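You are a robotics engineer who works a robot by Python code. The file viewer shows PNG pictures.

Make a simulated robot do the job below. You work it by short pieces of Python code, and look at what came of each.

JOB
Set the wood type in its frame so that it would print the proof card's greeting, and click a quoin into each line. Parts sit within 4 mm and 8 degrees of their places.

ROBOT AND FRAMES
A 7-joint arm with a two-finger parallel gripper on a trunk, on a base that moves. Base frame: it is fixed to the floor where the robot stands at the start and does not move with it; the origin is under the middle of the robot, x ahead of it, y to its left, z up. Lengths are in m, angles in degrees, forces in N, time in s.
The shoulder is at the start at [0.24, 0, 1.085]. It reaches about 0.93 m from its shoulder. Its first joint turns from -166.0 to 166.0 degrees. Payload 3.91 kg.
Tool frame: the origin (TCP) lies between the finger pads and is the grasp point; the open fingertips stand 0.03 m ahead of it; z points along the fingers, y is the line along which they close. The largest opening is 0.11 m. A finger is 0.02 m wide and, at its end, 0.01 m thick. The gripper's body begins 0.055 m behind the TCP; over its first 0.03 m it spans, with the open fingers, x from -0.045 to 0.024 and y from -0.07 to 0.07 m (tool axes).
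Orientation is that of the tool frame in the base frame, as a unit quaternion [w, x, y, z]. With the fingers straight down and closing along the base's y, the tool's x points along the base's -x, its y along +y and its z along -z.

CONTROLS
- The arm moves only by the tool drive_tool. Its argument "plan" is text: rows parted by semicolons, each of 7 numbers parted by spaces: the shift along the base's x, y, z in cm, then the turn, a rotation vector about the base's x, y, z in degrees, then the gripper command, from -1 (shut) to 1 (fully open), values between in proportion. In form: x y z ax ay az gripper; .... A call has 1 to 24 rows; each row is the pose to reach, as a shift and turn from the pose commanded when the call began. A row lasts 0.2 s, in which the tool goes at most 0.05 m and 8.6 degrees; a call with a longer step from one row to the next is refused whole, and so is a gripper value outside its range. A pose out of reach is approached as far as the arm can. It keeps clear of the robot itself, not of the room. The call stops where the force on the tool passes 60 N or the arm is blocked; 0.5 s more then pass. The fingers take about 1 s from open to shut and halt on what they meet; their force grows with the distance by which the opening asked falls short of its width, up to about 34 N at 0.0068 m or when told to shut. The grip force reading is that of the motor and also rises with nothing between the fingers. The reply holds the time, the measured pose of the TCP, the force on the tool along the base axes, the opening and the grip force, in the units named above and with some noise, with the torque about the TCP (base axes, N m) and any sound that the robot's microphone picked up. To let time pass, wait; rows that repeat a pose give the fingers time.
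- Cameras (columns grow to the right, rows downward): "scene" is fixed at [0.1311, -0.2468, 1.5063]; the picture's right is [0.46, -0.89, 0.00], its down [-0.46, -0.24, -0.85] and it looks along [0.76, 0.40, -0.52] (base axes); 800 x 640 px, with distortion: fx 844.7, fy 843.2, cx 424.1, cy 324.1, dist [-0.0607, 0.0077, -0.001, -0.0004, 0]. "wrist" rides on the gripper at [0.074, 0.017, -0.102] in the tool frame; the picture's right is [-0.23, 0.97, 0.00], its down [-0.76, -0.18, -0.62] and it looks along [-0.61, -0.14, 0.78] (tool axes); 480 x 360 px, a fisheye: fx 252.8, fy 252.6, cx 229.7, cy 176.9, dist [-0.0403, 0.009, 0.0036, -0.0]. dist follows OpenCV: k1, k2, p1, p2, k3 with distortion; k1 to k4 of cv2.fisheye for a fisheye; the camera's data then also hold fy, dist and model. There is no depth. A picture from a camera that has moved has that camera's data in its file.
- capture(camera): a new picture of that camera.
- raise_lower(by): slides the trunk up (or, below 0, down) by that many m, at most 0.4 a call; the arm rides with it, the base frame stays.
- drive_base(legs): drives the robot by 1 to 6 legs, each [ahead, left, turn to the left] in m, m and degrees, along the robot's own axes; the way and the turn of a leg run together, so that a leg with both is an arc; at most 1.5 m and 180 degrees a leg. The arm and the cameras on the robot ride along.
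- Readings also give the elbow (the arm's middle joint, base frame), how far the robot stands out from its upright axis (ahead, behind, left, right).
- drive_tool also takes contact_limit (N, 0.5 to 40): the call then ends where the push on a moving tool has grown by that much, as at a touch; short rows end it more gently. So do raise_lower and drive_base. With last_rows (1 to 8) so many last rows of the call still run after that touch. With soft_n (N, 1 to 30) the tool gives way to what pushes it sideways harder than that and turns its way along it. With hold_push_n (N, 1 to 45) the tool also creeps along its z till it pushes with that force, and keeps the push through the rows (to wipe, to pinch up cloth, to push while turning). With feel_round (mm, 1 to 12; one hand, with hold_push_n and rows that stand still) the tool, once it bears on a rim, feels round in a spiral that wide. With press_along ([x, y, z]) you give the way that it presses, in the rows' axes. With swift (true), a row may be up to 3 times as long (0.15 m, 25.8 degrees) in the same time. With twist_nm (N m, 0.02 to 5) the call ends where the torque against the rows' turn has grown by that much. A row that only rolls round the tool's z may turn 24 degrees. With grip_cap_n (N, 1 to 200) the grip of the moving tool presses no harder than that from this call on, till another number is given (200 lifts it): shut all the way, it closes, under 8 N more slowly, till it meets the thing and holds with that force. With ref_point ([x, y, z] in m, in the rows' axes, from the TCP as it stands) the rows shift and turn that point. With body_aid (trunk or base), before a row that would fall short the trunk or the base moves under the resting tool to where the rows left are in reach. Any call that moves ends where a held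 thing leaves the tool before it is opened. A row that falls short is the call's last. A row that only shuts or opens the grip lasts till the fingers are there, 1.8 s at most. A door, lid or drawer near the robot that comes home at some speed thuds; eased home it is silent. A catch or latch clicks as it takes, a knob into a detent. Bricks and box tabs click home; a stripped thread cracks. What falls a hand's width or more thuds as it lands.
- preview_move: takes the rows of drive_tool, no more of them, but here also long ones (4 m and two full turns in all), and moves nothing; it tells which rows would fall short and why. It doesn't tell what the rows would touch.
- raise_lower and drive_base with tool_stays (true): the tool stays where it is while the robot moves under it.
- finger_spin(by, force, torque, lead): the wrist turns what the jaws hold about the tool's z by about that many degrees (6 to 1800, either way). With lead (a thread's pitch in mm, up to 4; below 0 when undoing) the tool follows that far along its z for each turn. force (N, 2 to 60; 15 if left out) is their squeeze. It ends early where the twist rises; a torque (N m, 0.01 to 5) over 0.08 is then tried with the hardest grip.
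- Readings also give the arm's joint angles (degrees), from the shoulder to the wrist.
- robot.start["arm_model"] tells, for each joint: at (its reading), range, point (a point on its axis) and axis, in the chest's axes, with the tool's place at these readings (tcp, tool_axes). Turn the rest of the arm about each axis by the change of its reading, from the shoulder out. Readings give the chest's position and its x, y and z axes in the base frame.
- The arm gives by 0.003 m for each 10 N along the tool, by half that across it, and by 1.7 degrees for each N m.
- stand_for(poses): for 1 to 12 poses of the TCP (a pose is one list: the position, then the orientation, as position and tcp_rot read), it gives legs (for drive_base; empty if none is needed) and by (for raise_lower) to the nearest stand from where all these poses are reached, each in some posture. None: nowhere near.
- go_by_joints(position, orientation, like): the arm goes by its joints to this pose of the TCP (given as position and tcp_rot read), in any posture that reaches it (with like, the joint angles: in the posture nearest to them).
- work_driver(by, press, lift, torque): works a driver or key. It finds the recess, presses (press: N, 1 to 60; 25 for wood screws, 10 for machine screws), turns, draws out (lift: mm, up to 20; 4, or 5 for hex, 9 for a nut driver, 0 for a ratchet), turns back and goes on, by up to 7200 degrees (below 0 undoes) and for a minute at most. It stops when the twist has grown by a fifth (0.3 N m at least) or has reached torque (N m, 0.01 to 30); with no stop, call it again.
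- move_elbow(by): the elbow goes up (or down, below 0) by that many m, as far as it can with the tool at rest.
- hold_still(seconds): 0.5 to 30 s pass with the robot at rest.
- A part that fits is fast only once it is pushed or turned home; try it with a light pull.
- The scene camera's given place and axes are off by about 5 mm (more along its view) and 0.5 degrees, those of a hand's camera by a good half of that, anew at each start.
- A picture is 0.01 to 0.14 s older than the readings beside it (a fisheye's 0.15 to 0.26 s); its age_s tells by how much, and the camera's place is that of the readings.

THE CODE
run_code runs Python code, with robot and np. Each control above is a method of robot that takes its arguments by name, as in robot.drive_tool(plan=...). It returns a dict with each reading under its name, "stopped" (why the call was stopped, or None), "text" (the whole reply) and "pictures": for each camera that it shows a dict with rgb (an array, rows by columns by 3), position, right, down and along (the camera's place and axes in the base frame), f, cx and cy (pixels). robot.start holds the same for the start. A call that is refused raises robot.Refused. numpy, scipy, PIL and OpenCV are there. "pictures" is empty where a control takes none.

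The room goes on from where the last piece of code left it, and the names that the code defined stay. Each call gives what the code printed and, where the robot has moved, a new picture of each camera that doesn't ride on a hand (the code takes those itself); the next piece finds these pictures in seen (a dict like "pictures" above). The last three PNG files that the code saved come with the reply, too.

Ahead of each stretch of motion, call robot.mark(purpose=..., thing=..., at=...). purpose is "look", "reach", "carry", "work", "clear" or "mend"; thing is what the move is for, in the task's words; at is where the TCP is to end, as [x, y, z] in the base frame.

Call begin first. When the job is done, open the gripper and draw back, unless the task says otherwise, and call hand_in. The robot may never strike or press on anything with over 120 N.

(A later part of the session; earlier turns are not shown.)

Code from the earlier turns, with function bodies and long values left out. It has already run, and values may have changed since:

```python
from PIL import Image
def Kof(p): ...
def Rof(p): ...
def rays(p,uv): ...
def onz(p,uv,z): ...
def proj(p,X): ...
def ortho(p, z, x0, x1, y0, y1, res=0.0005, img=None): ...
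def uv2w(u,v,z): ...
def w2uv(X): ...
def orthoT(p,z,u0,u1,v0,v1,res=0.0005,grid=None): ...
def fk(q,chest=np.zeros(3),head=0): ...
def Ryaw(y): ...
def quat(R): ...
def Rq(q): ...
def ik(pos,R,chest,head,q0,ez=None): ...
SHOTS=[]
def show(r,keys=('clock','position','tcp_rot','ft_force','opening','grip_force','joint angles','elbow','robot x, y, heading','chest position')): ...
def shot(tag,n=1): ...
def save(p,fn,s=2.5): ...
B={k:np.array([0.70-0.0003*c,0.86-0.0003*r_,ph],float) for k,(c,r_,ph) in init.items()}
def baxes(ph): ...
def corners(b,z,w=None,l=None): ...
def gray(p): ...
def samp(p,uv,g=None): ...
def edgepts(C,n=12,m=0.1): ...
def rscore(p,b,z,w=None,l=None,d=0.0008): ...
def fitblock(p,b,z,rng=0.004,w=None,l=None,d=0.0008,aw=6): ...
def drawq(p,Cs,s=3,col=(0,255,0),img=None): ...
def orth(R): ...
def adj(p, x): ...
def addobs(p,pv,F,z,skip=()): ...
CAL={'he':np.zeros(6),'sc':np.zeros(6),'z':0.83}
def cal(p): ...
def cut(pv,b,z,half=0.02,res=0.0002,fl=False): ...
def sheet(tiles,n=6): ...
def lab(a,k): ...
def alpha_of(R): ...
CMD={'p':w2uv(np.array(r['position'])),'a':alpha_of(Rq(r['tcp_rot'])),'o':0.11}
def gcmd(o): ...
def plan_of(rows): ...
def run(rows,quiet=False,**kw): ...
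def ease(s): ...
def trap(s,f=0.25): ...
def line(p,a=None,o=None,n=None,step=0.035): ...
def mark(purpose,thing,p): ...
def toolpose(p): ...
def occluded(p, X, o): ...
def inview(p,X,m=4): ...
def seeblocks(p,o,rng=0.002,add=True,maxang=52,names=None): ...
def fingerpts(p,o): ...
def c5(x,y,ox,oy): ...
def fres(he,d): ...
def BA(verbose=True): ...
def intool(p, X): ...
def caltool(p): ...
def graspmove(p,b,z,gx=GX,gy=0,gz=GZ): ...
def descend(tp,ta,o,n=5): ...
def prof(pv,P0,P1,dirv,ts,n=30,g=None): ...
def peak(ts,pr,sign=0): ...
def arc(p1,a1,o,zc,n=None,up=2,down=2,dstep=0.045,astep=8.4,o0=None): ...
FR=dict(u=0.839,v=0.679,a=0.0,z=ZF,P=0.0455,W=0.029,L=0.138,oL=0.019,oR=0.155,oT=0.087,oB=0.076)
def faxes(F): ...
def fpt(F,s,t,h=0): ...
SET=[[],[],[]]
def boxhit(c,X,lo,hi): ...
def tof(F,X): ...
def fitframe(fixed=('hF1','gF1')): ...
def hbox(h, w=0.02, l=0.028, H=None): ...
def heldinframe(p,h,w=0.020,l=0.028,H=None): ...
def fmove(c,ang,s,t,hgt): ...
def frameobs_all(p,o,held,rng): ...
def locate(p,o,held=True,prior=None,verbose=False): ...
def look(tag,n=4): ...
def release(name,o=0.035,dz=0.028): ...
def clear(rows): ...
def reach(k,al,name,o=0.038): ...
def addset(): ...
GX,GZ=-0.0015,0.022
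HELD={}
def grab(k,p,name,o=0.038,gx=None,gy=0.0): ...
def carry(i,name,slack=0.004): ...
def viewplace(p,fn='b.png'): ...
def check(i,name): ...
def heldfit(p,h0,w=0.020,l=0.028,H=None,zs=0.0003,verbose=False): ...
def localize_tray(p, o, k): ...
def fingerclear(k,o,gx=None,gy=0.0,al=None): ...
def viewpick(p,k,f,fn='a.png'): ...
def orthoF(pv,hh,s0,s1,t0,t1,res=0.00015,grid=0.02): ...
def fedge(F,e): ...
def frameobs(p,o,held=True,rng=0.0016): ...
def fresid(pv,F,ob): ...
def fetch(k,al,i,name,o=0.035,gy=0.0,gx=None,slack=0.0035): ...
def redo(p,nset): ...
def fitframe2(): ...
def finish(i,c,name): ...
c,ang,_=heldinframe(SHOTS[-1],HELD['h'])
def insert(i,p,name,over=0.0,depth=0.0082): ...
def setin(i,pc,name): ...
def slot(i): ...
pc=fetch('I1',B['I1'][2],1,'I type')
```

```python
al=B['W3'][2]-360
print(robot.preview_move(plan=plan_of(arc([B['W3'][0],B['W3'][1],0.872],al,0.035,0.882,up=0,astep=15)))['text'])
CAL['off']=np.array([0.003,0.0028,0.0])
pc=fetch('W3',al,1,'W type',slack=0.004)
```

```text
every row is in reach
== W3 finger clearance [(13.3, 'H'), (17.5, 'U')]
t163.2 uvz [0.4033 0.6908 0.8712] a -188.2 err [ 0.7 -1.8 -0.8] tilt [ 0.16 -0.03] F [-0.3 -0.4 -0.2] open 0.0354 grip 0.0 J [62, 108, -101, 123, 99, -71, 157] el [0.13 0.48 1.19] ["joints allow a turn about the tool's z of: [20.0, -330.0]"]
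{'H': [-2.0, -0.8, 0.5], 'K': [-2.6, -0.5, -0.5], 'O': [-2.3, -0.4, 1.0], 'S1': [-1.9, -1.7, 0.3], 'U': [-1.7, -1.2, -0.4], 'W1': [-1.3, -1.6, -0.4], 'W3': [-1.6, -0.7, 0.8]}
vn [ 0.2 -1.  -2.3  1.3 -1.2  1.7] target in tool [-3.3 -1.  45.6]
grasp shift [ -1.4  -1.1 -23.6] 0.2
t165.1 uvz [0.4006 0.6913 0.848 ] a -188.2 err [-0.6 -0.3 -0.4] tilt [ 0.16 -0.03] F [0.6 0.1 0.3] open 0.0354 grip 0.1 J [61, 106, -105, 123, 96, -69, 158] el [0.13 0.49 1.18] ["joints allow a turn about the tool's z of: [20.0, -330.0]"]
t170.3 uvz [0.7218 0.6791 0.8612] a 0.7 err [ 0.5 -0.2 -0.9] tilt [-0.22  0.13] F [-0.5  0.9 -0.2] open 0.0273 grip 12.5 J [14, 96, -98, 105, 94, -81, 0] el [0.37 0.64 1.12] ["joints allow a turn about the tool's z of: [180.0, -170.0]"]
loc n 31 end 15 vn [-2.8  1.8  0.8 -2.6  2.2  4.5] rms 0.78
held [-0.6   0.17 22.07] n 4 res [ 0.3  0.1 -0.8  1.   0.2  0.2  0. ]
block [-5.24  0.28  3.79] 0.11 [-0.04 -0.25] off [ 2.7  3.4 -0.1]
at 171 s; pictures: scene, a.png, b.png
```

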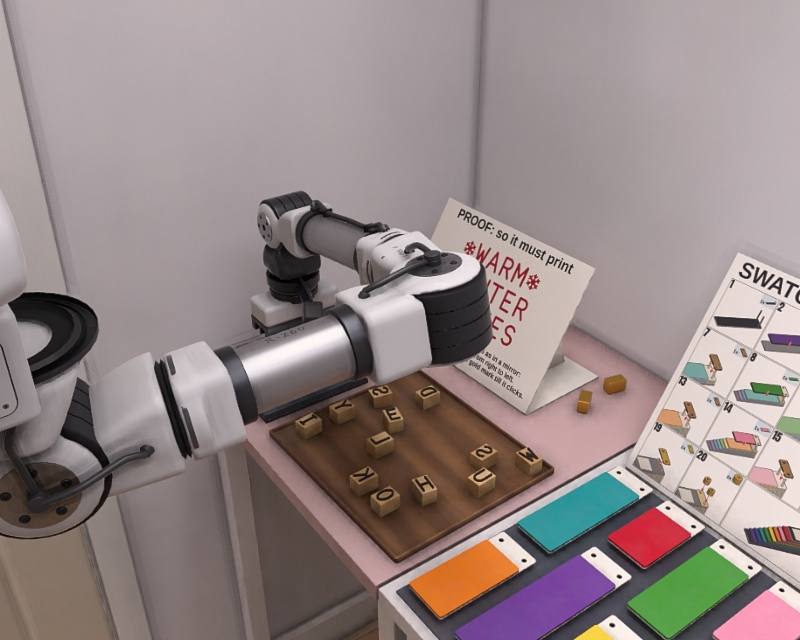

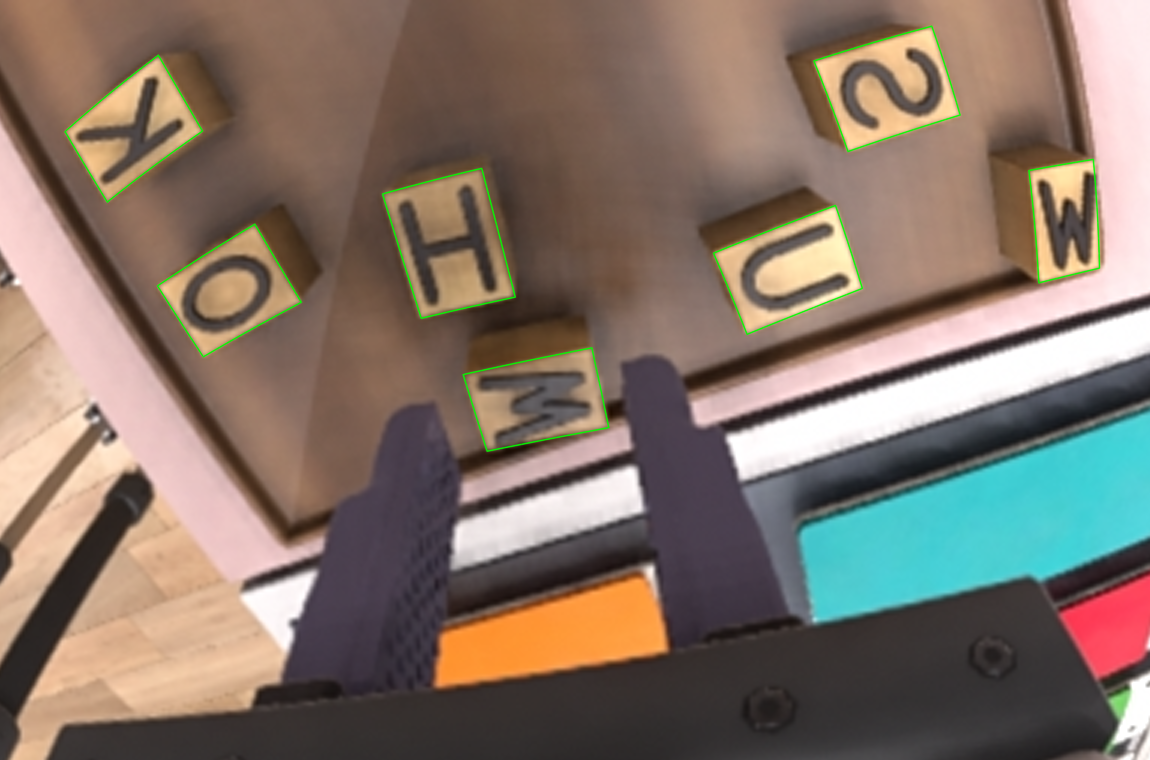

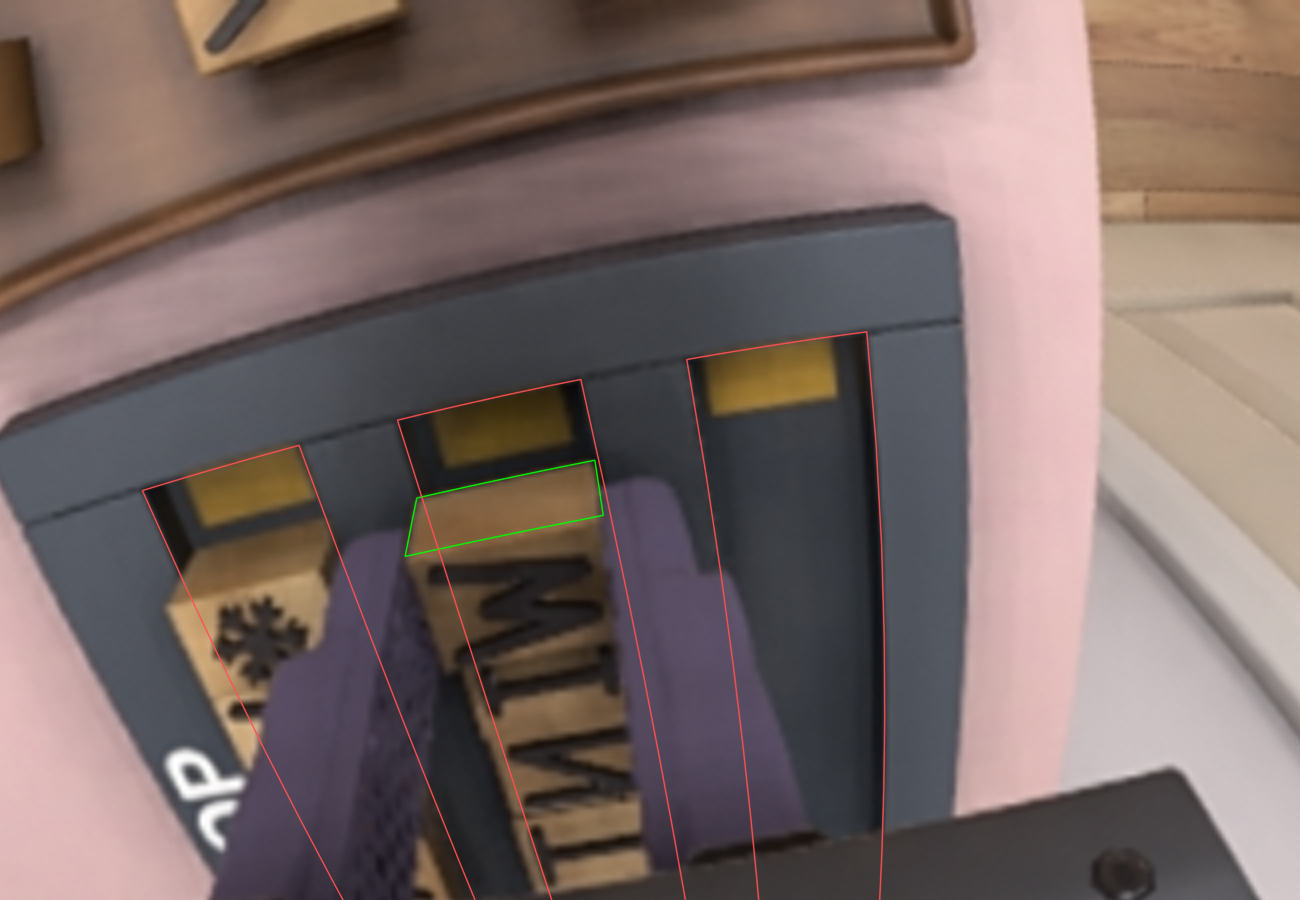

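```python
r,rows=insert(1,pc,'W type',over=0.0005)
if r['stopped']:
    ps,c=check(1,'W type'); viewplace(ps); raise RuntimeError('stopped')
SET[1].append(slot(1)); release('W type')
CAL['off']=np.array([0.0018,0.003,0.0008])
pc=fetch('S2',B['S2'][2],2,'S type',slack=0.004)
Image.fromarray(orthoF(cal(pc),0.0098,-0.14,0.02,-0.03,0.07)).save('c.png')
```

```text
t172.4 uvz [0.7273 0.6774 0.8496] a 0.5 err [ 0.2 -1.6 -0.5] tilt [-0.22  0.13] F [-0.2  0.1 -0.2] open 0.0273 grip 12.0 J [13, 95, -98, 104, 93, -81, 0] el [0.37 0.65 1.11] ["joints allow a turn about the tool's z of: [170.0, -170.0]"]
t174.0 uvz [0.7201 0.68   0.877 ] a 0.5 err [-1.1  0.9 -1.1] tilt [-0.12  0.19] F [ 0.8 -0.9 -1.2] open 0.0349 grip 0.1 J [14, 98, -96, 105, 96, -82, 0] el [0.37 0.65 1.13] ["joints allow a turn about the tool's z of: [180.0, -170.0]"]
== S2 finger clearance [(16.6, 'D'), (15.7, 'Y')]
t175.3 uvz [0.6277 0.7524 0.8711] a -10.8 err [ 1.   0.3 -0.9] tilt [ 0.07 -0.09] F [-0.4  0.2 -0.1] open 0.0349 grip 0.0 J [26, 97, -97, 102, 96, -82, -4] el [0.29 0.63 1.12] ["joints allow a turn about the tool's z of: [180.0, -160.0]"]
{'D': [1.5, -0.4, -0.4], 'E2': [1.7, -0.5, -0.4], 'I2': [1.7, 0.1, 0.4], 'S2': [1.7, -0.7, 0.2], 'Y': [1.6, -0.4, 0.0]}
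vn [-1.2 -0.7 -1.   1.7  0.9 -0.5] target in tool [ 0.9  1.4 44.5]
grasp shift [ -2.   -2.1 -22.5] -0.1
t177.2 uvz [0.625  0.7497 0.849 ] a -10.8 err [ 0.2 -0.3 -0.5] tilt [0. 0.] F [-0.5  0.6  0. ] open 0.0349 grip 0.1 J [26, 95, -99, 102, 93, -80, -4] el [0.29 0.63 1.11] ["joints allow a turn about the tool's z of: [180.0, -160.0]"]
t180.5 uvz [0.8202 0.6335 0.8609] a 0.6 err [-0.7 -0.4 -0.4] tilt [0.26 0.02] F [ 0.  -0.4 -0.8] open 0.0275 grip 12.3 J [-1, 95, -97, 97, 94, -82, 7] el [0.46 0.64 1.11] ["joints allow a turn about the tool's z of: [170.0, -170.0]"]
loc n 24 end 4 vn [-3.3  0.8  1.  -2.1 -4.6 -5.1] rms 0.66
held [-0.16  0.18 22.07] n 4 res [ 0.3  0.  -0.9  1.2  0.2  0.3  0. ]
block [-6.82  1.79  2.74] 0.34 [0.14 0.37] off [ 0.2  4.7 -0.4]
at 181 s; pictures: scene, a.png, b.png, c.png
```

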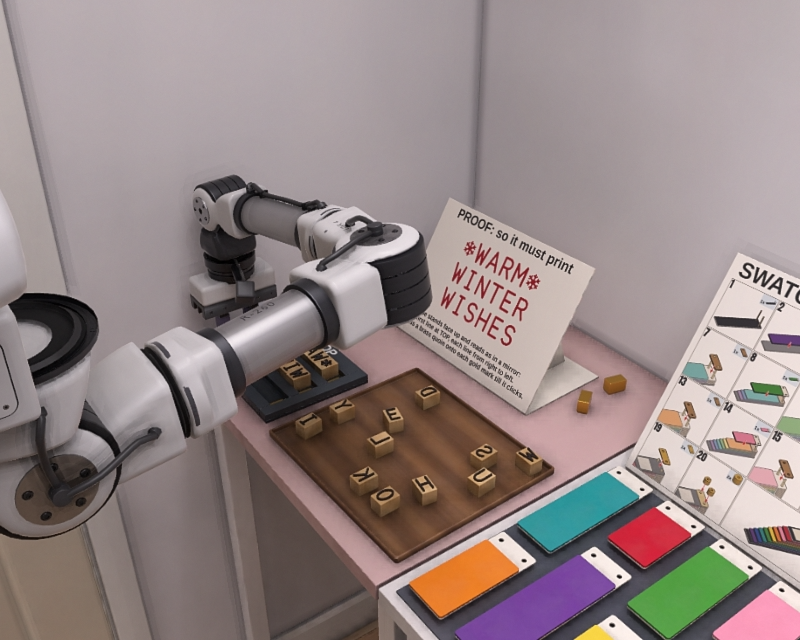

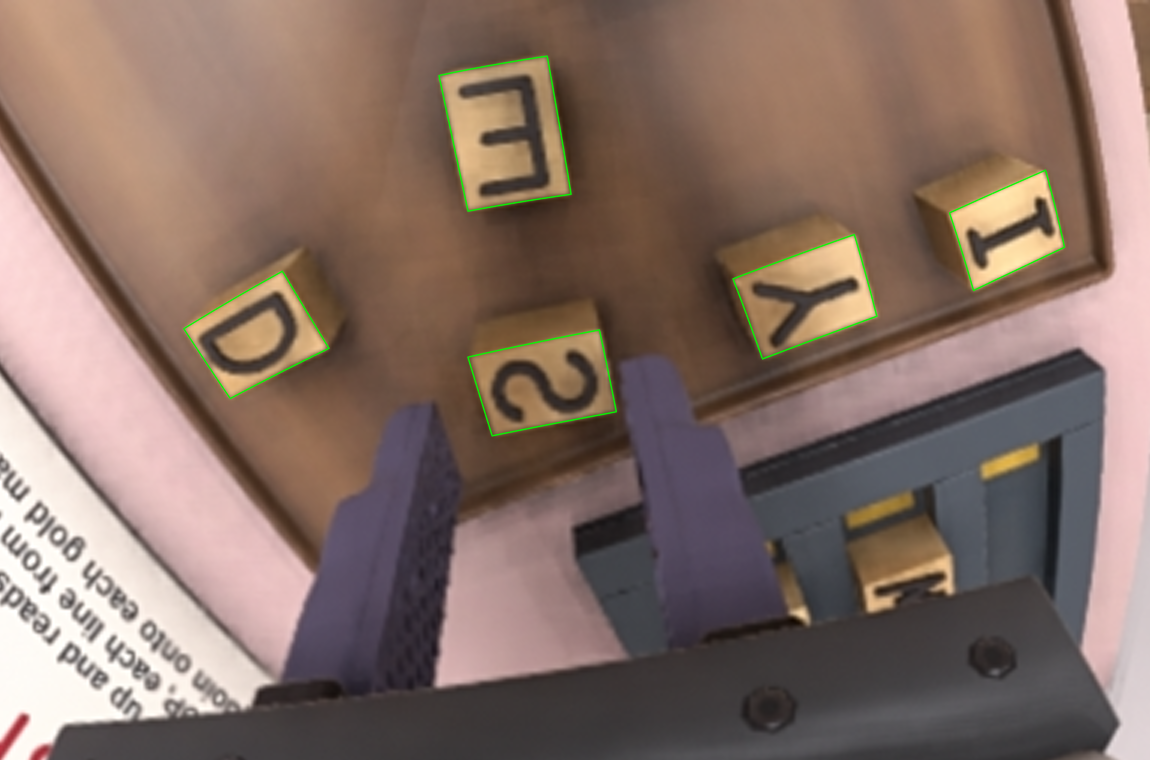

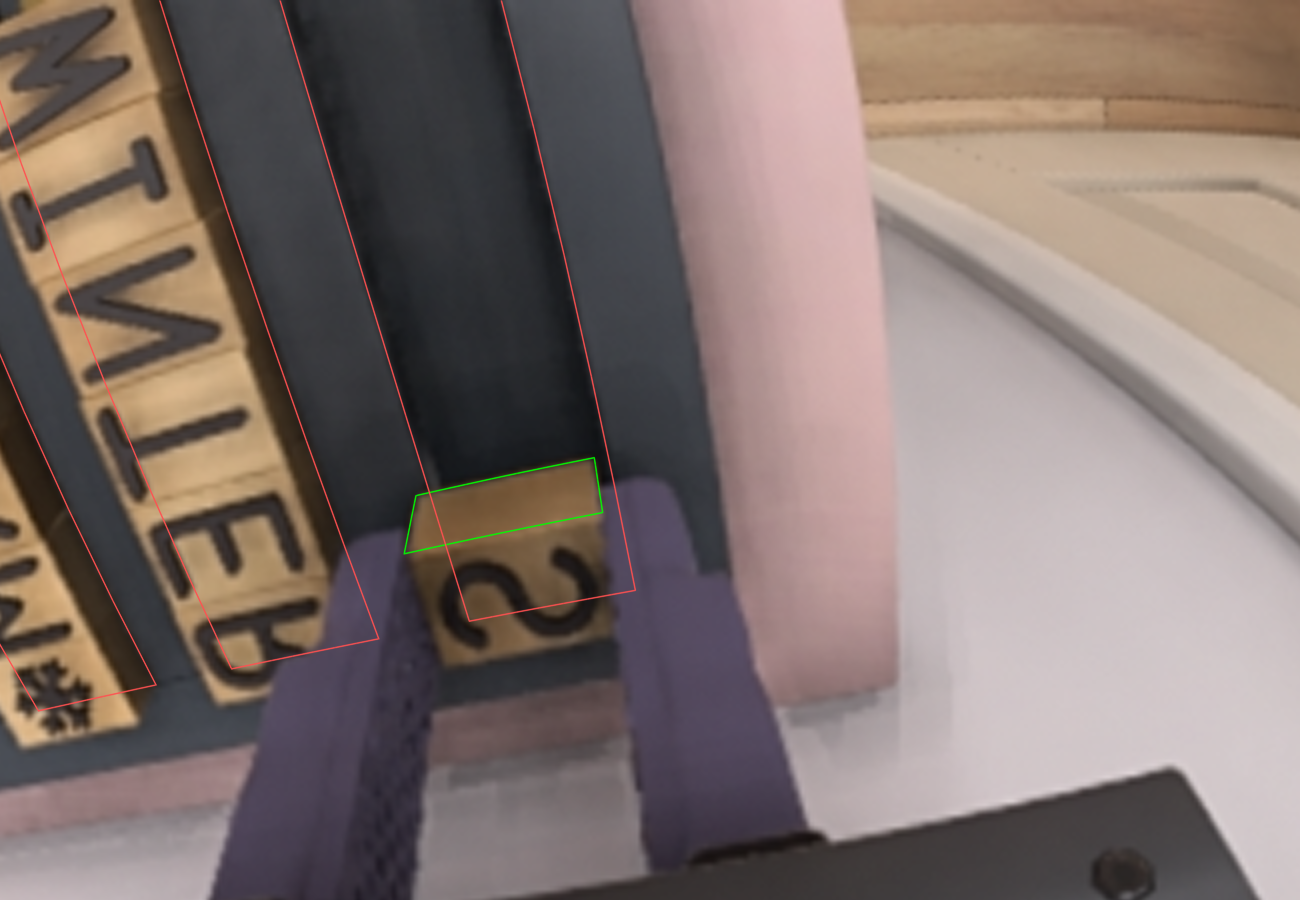

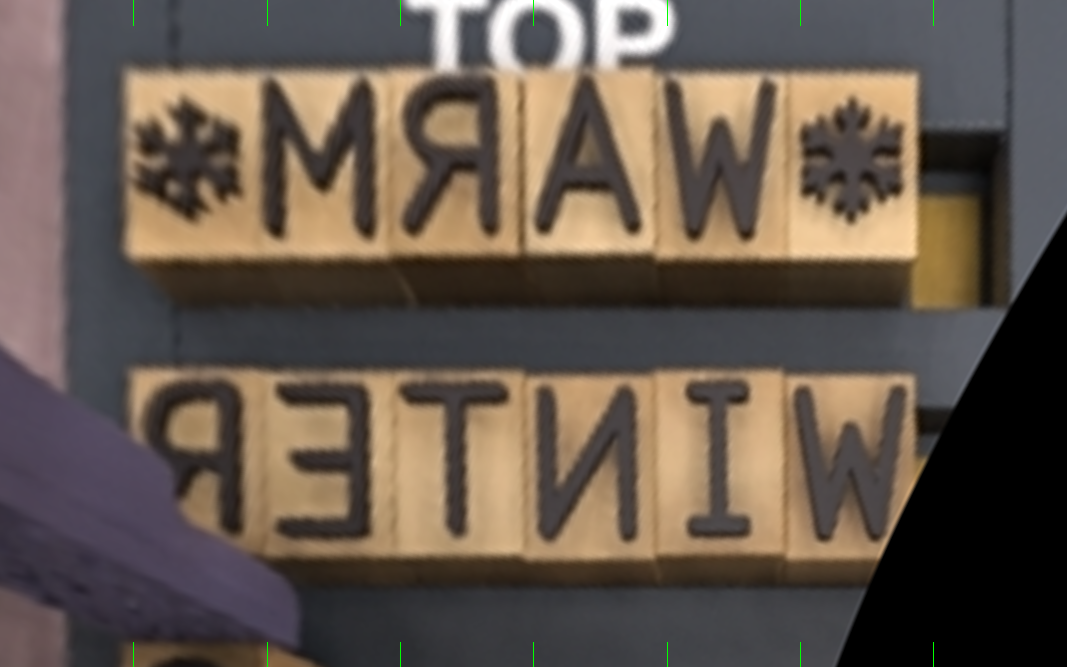

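```python
setin(2,pc,'S type')
CAL['off']=np.array([0.0012,0.004,0.0002])
pc=fetch('E2',B['E2'][2],2,'E type',slack=0.004)
```

```text
t182.6 uvz [0.8282 0.6319 0.8483] a 0.7 err [ 0.5 -0.2 -2.1] tilt [0.04 0.16] F [-0.2 -0.1  0.9] open 0.0275 grip 12.4 J [-3, 95, -99, 95, 94, -81, 7] el [0.47 0.65 1.11] ["joints allow a turn about the tool's z of: [160.0, -180.0]"]
t184.2 uvz [0.8232 0.6316 0.8786] a 0.7 err [ 1.5 -0.5  0.2] tilt [0.1  0.06] F [ 0.7 -0.2  0.3] open 0.0354 grip 0.1 J [-2, 96, -96, 97, 96, -83, 7] el [0.47 0.64 1.12] ["joints allow a turn about the tool's z of: [170.0, -180.0]"]
== E2 finger clearance [(9.7, 'L'), (29.6, 'Y')]
t186.5 uvz [0.5775 0.7363 0.8716] a -104.2 err [ 3.  -0.1 -0.4] tilt [ 0.19 -0.37] F [-0.1  0.4 -0.4] open 0.0354 grip 0.1 J [34, 101, -100, 109, 98, -77, 88] el [0.25 0.6  1.15] ["joints allow a turn about the tool's z of: [90.0, -260.0]"]
{'E2': [-0.2, -0.3, 0.9], 'H': [-0.1, 0.5, -0.3], 'K': [-0.4, 0.9, 0.1], 'L': [-0.5, 0.2, 0.6], 'O': [-0.1, 0.9, 0.7]}
vn [ 0.4  0.1 -0.9 -0.  -1.1  3.7] target in tool [ 1.6 -3.5 43.9]
grasp shift [ -2.3  -4.2 -21.9] -0.5
t188.5 uvz [0.5737 0.7317 0.8498] a -104.6 err [ 1.4 -0.6 -0.3] tilt [-0.02 -0.23] F [ 0.1  0.6 -0.8] open 0.0354 grip 0.1 J [34, 100, -102, 110, 96, -76, 89] el [0.24 0.6  1.14] ["joints allow a turn about the tool's z of: [90.0, -260.0]"]
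t192.3 uvz [0.8024 0.6335 0.8597] a 0.4 err [ 0.6  0.5 -2.2] tilt [-0.28  0.23] F [ 0.1  0.  -0.1] open 0.0272 grip 13.1 J [1, 96, -98, 100, 94, -82, 8] el [0.44 0.65 1.11] ["joints allow a turn about the tool's z of: [170.0, -180.0]"]
loc n 27 end 5 vn [-3.   0.6  0.6  0.6 -5.1 -2.1] rms 0.72
held [-1.18  0.17 22.09] n 4 res [ 0.4  0.  -1.3  2.3  0.3  0.1  0. ]
block [-3.34  0.75  3.08] 0.45 [-0.29  0.48] off [ 2.4  4.6 -0.6]
at 193 s; pictures: scene, a.png, b.png
```

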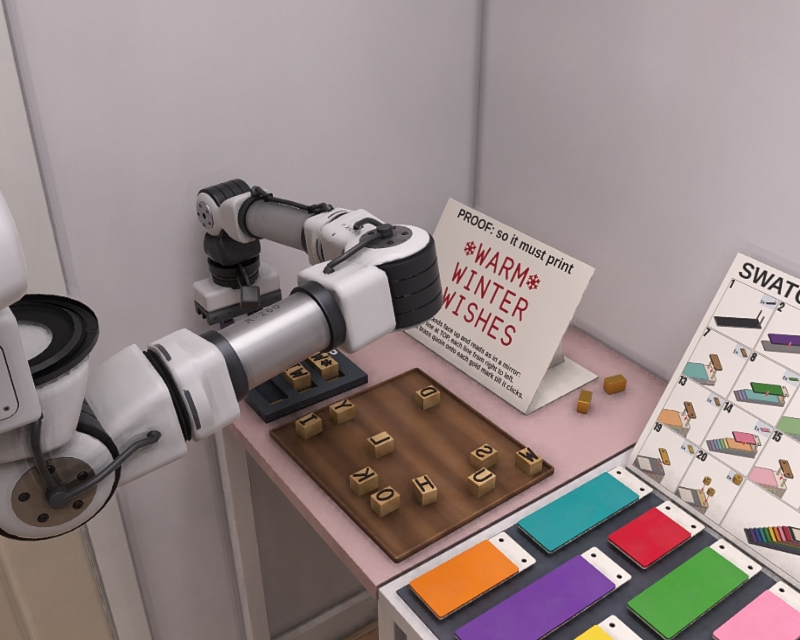

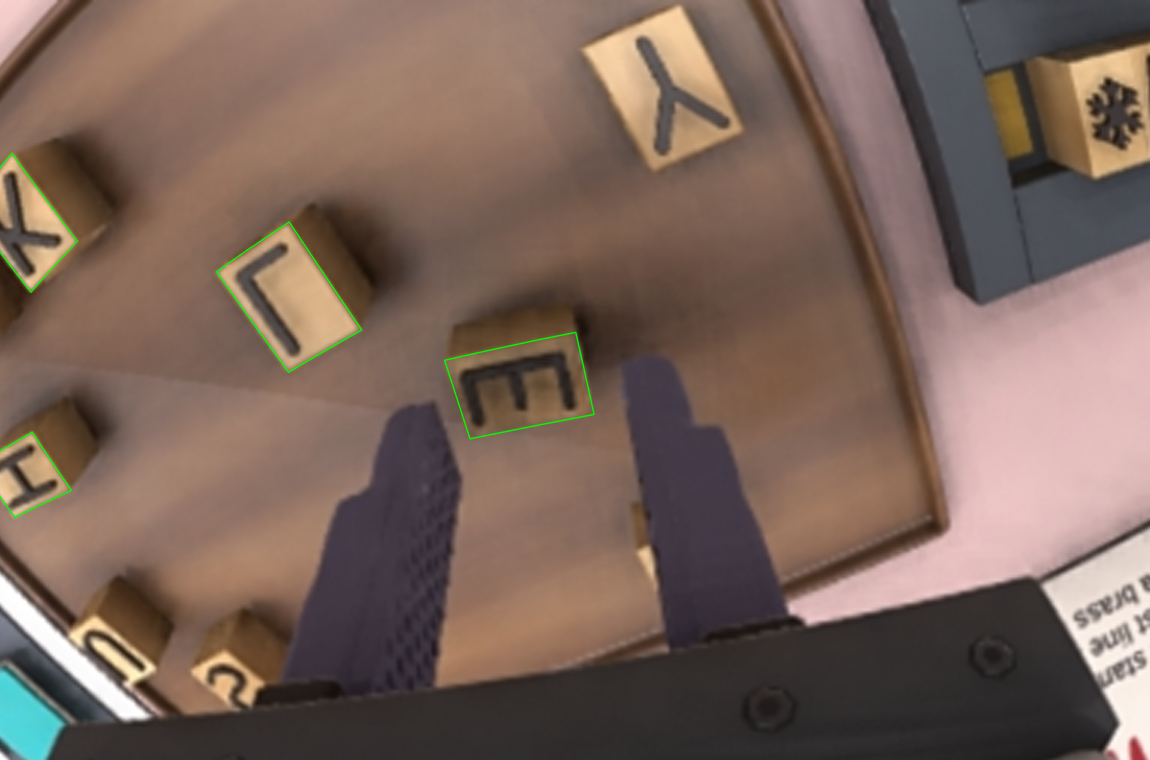

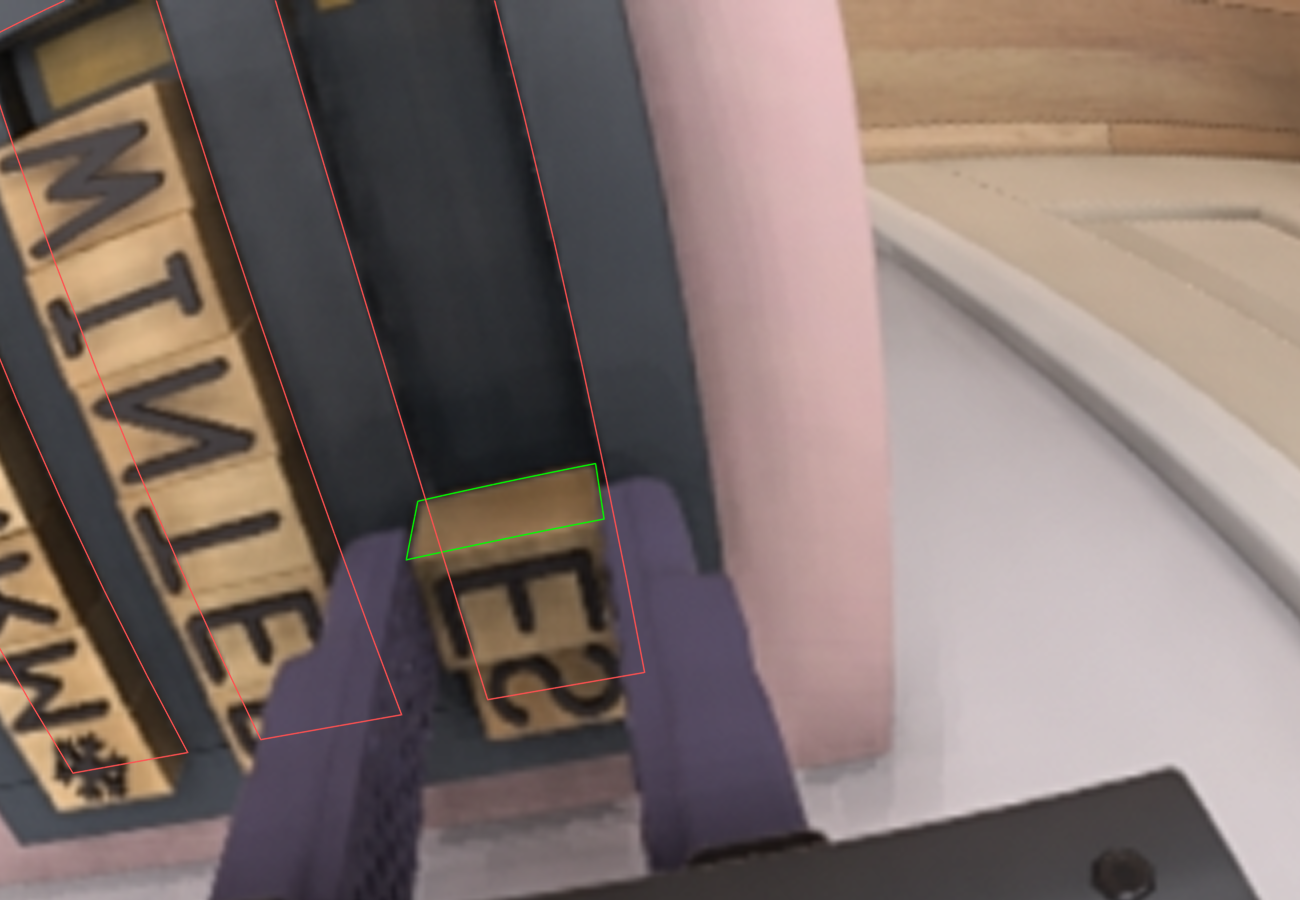

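```python
setin(2,pc,'E type')
TOFF=np.array([0.002,0.0012,0.0])
def reach(k,al,name,o=0.038):
    b=B[k]; up,lf=baxes(b[2]); tgt=np.array([b[0],b[1],0.872])+w2uv(lf*GX)-TOFF
    sw=abs(al-CMD['a'])>60
    rows=arc(tgt,al,o,0.882,up=0,astep=15 if sw else 8.4)
    cl=clear(rows); assert cl[0]>0.008 and cl[1]>0.015,cl
    mark('reach',name,tgt)
    r=run(rows,**({'swift':True} if sw else {}))
    return look('h'+k)
CAL['off']=np.array([0.002,0.0043,-0.0004])
pc=fetch('H',B['H'][2],2,'H type',slack=0.004); setin(2,pc,'H type')
```

```text
t194.4 uvz [0.8057 0.6322 0.8503] a 0.3 err [ 0.6 -0.1 -0.3] tilt [-0.22  0.13] F [-2.  -0.9  1.9] open 0.0272 grip 12.6 J [0, 95, -98, 99, 93, -82, 8] el [0.45 0.65 1.11] ["joints allow a turn about the tool's z of: [160.0, -180.0]"]
t195.8 uvz [0.8005 0.6323 0.8782] a 0.3 err [ 1.4  0.  -0.4] tilt [-0.12  0.19] F [-0.1  0.3  0.8] open 0.0351 grip 0.1 J [2, 97, -96, 100, 96, -83, 8] el [0.44 0.65 1.13] ["joints allow a turn about the tool's z of: [170.0, -180.0]"]
== H finger clearance [(28.8, 'O'), (28.9, 'O')]
t198.4 uvz [0.4419 0.6896 0.8691] a 81.4 err [ 1.9 -0.6 -2.9] tilt [ 0.45 -0.07] F [-0.3 -0.2  0.2] open 0.0351 grip 0.0 J [58, 96, -94, 124, 92, -83, -106] el [0.13 0.51 1.12] ["joints allow a turn about the tool's z of: [280.0, -60.0]"]
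{'H': [-2.2, 1.0, -0.0], 'L': [-3.0, 0.8, 0.5], 'O': [-2.2, 1.6, 0.8]}
vn [-1.4  1.4 -0.1 -1.3 -1.6  0.5] target in tool [-1.8  2.  44. ]
grasp shift [ -1.9  -0.6 -22. ] -0.4
t200.2 uvz [0.4386 0.6908 0.8479] a 80.8 err [ 0.5  1.3 -2.1] tilt [0.24 0.08] F [ 0.5  0.3 -0.4] open 0.0351 grip 0.0 J [58, 94, -97, 124, 90, -82, -106] el [0.13 0.51 1.1 ] ["joints allow a turn about the tool's z of: [270.0, -60.0]"]
t204.3 uvz [0.7817 0.6308 0.8621] a 0.8 err [ 0.4 -2.  -0.4] tilt [-0.22  0.14] F [ 0.8  0.6 -0.5] open 0.0271 grip 13.1 J [5, 96, -97, 104, 94, -82, 8] el [0.42 0.65 1.11] ["joints allow a turn about the tool's z of: [170.0, -180.0]"]
loc n 29 end 3 vn [-2.9 -0.1  1.4  0.  -2.7 -4.1] rms 1.44
held [-1.13  0.2  22.08] n 4 res [ 0.5 -0.1 -1.3  2.   0.3  0.1  0.1]
block [-5.89 -0.55  3.65] 0.57 [-0.23  0.36] off [ 0.6  3.7 -0.7]
t206.4 uvz [0.7865 0.6316 0.851 ] a 0.2 err [-0.7 -1.7  0.3] tilt [-0.38  0.17] F [-2.7 -1.4  1.8] open 0.0271 grip 12.8 J [3, 95, -98, 102, 93, -81, 8] el [0.43 0.65 1.11] ["joints allow a turn about the tool's z of: [160.0, -180.0]"]
t208.1 uvz [0.7824 0.6347 0.8779] a 0.4 err [ 1.3  1.4 -0.8] tilt [-0.32  0.07] F [0.2 0.7 1. ] open 0.0353 grip 0.0 J [5, 97, -95, 103, 95, -84, 8] el [0.42 0.65 1.12] ["joints allow a turn about the tool's z of: [170.0, -180.0]"]
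at 208 s; pictures: scene, a.png, b.png
```

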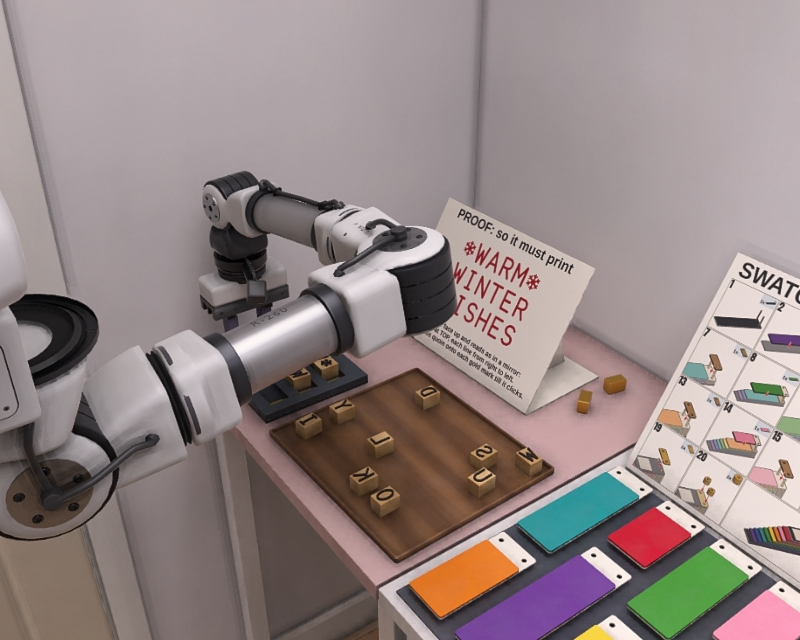

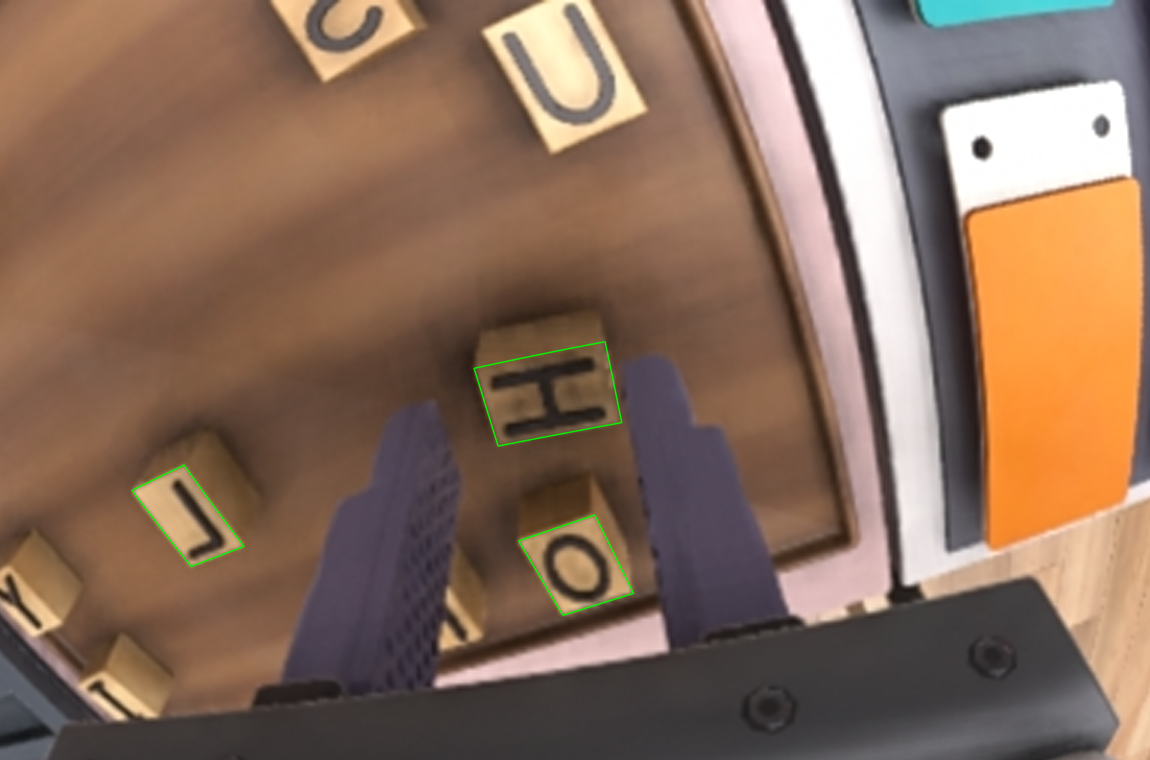

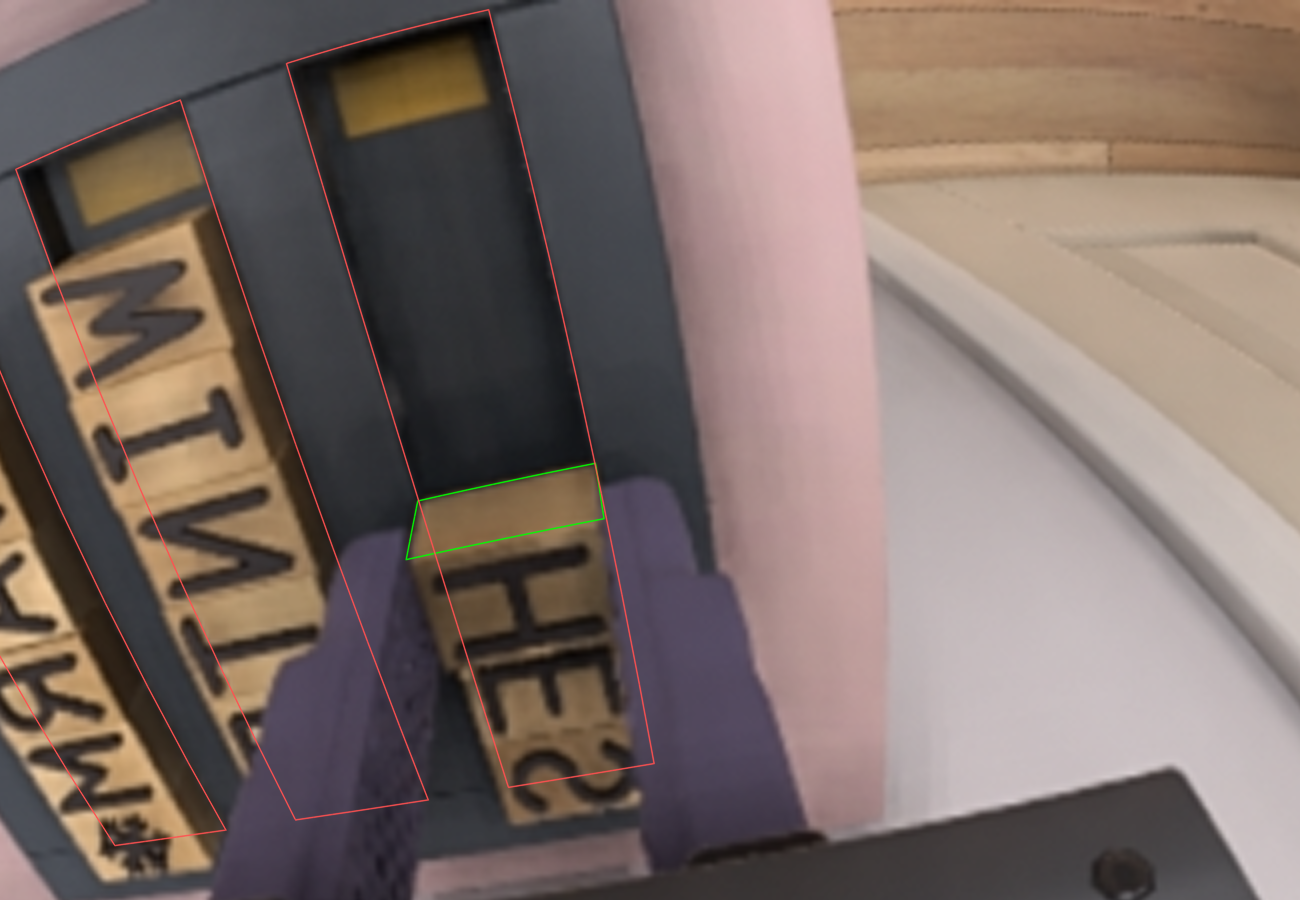

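```python
FR['G']=0.1209
TOFF=np.array([0.0028,0.0008,-0.001])
CAL['off']=np.array([0.0018,0.004,-0.0006])
pc=fetch('S1',B['S1'][2],2,'S type',slack=0.004); setin(2,pc,'S type')
```

```text
== S1 finger clearance [(15.3, 'W1'), (8.6, 'U')]
t210.8 uvz [0.4409 0.7829 0.8717] a 5.8 err [-1.4 -1.4 -1.3] tilt [0.14 0.21] F [0.5 0.5 0.3] open 0.0353 grip 0.1 J [50, 96, -96, 105, 94, -82, -40] el [0.17 0.55 1.12] ["joints allow a turn about the tool's z of: [220.0, -130.0]"]
{'O': [-2.4, 0.9, 0.6], 'S1': [-2.4, -0.5, 0.1], 'U': [-2.0, 0.2, -0.6], 'W1': [-1.9, -0.3, -0.7]}
vn [ 0.1  1.7  0.2 -1.4  0.1  0.9] target in tool [-2.7 -1.3 45.9]
grasp shift [  1.3   1.  -23.9] -0.2
t212.7 uvz [0.4458 0.7854 0.8478] a 5.2 err [ 2.2  0.  -1.3] tilt [-0.17  0.3 ] F [ 0.4 -0.1  0. ] open 0.0353 grip 0.1 J [49, 94, -98, 104, 92, -81, -40] el [0.17 0.55 1.1 ] ["joints allow a turn about the tool's z of: [210.0, -130.0]"]
t216.5 uvz [0.7628 0.6312 0.8617] a 0.8 err [ 1. -2. -1.] tilt [-0.24  0.39] F [ 0.2 -0.1  0.1] open 0.0275 grip 12.6 J [8, 96, -97, 106, 93, -82, 8] el [0.4  0.65 1.12] ["joints allow a turn about the tool's z of: [170.0, -180.0]"]
loc n 23 end 2 vn [-4.   2.2  0.5 -0.9 -1.7 -3.1] rms 1.28
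held [ 0.03  0.24 22.06] n 4 res [ 0.1  0.2 -0.6  0.8  0.2  0.4  0.1]
block [-4.93 -0.32  4.8 ] 0.71 [-0.11  0.42] off [2.5 3.6 0.3]
t218.6 uvz [0.7669 0.6335 0.8474] a 0.2 err [ 0.2  0.1 -2.3] tilt [-0.02  0.26] F [-0.4 -1.7 -0.1] open 0.0275 grip 12.5 J [7, 94, -98, 105, 92, -81, 8] el [0.41 0.65 1.11] ["joints allow a turn about the tool's z of: [160.0, -180.0]"]
t220.9 uvz [0.7613 0.634  0.8764] a 0.2 err [ 0.6  0.6 -1.3] tilt [0.07 0.32] F [ 0.7 -0.1 -0.5] open 0.0353 grip 0.0 J [8, 97, -96, 107, 95, -83, 8] el [0.4  0.65 1.12] ["joints allow a turn about the tool's z of: [170.0, -180.0]"]
at 221 s; pictures: scene, a.png, b.png
```

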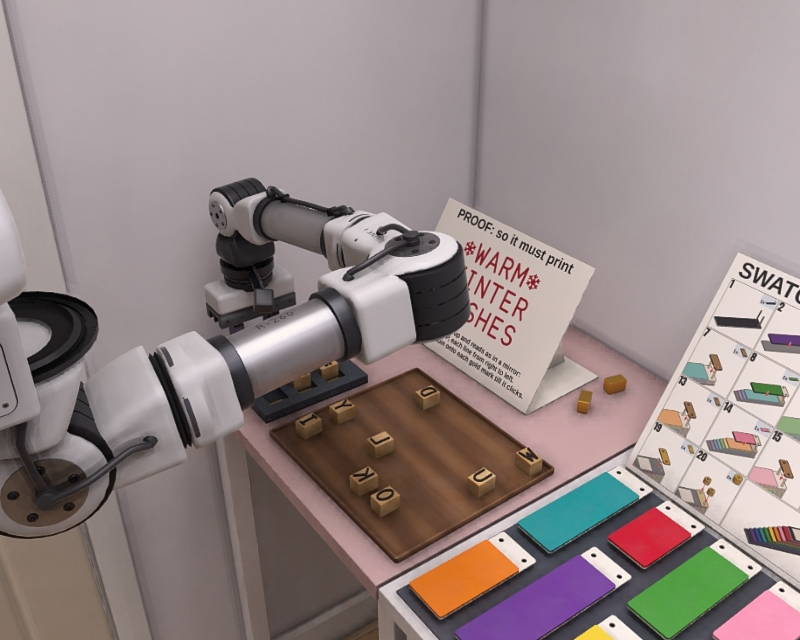

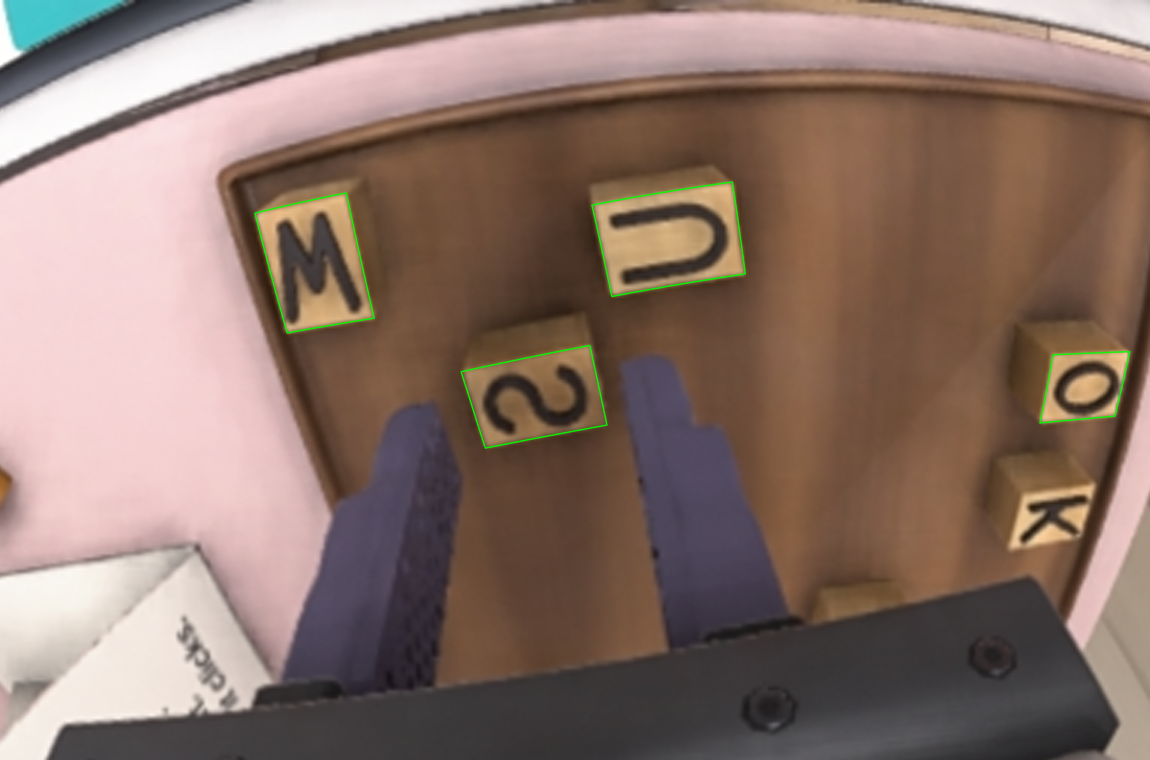

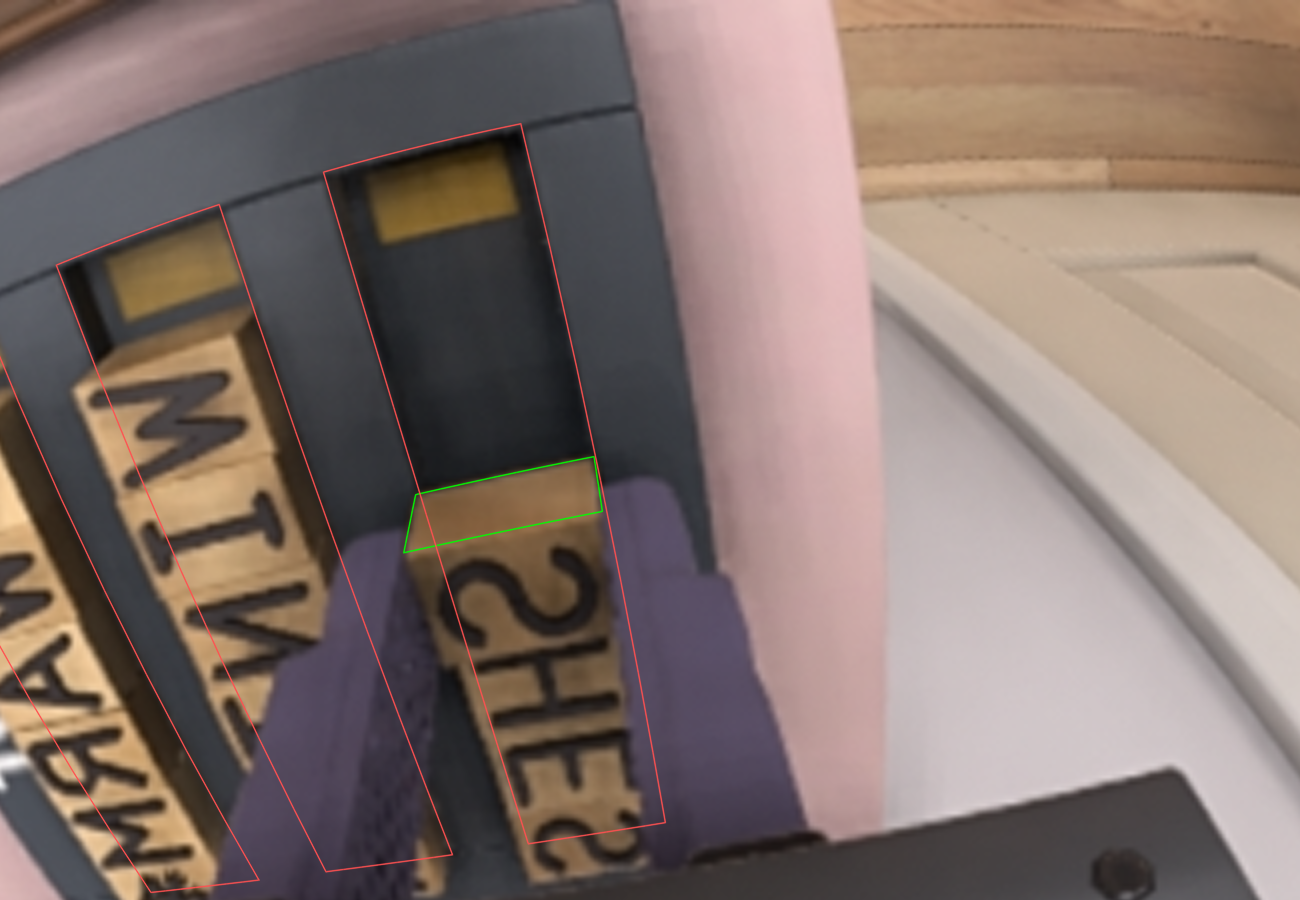

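```python
TOFF=np.array([0.002,0.001,-0.0005])
CAL['off']=np.array([0.003,0.0035,0.0])
pc=fetch('I2',B['I2'][2],2,'I type',slack=0.004); setin(2,pc,'I type')
```

```text
== I2 finger clearance [(9.2, 'Y'), (54.5, 'Y')]
t222.2 uvz [0.6262 0.6396 0.8712] a 8.2 err [ 1.7  0.2 -1.3] tilt [0.15 0.21] F [-0.4 -0.5  0.3] open 0.0353 grip 0.1 J [30, 97, -95, 123, 93, -82, -6] el [0.26 0.61 1.13] ["joints allow a turn about the tool's z of: [180.0, -160.0]"]
{'D': [0.0, -4.4, -0.3], 'I2': [0.1, -3.6, 0.4]}
vn [-3.3  0.2 -0.2 -0.2 -1.8 -1. ] target in tool [-2.5  2.1 44.9]
grasp shift [  0.7  -2.1 -22.9] 0.2
t224.0 uvz [0.6257 0.6373 0.8487] a 8.0 err [ 0.5  0.  -0.9] tilt [-0.01  0.26] F [ 0.1 -0.4 -0.8] open 0.0353 grip 0.0 J [30, 96, -99, 123, 90, -80, -5] el [0.27 0.62 1.12] ["joints allow a turn about the tool's z of: [180.0, -160.0]"]
t226.7 uvz [0.7412 0.6332 0.8607] a 0.8 err [ 0.3 -0.6 -1.4] tilt [-0.38  0.17] F [-0.4 -0.  -0.9] open 0.0271 grip 12.9 J [11, 96, -97, 109, 93, -82, 7] el [0.39 0.65 1.12] ["joints allow a turn about the tool's z of: [160.0, -180.0]"]
loc n 18 end 2 vn [-3.4  2.4  1.1 -1.7 -0.6 -3.7] rms 1.58
held [-1.21  0.38 22.06] n 4 res [ 0.1  0.2 -0.7  0.9  0.2  0.1  0.1]
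block [-3.72  0.75  2.89] 0.75 [-0.32  0.26] off [ 3.8  4.5 -1. ]
t228.8 uvz [0.7455 0.6323 0.8492] a -0.1 err [ 0.9 -0.5 -1.8] tilt [-0.38  0.17] F [-0.  -0.3 -0.6] open 0.0271 grip 12.5 J [10, 95, -98, 109, 92, -81, 8] el [0.39 0.65 1.11] ["joints allow a turn about the tool's z of: [160.0, -180.0]"]
t230.2 uvz [0.7398 0.6322 0.8772] a -0.1 err [ 1.2 -0.6 -1.8] tilt [-0.38  0.17] F [-0.8  0.2 -0.6] open 0.0355 grip 0.0 J [11, 97, -95, 110, 95, -83, 8] el [0.38 0.65 1.12] ["joints allow a turn about the tool's z of: [170.0, -180.0]"]
at 230 s; pictures: scene, a.png, b.png
```

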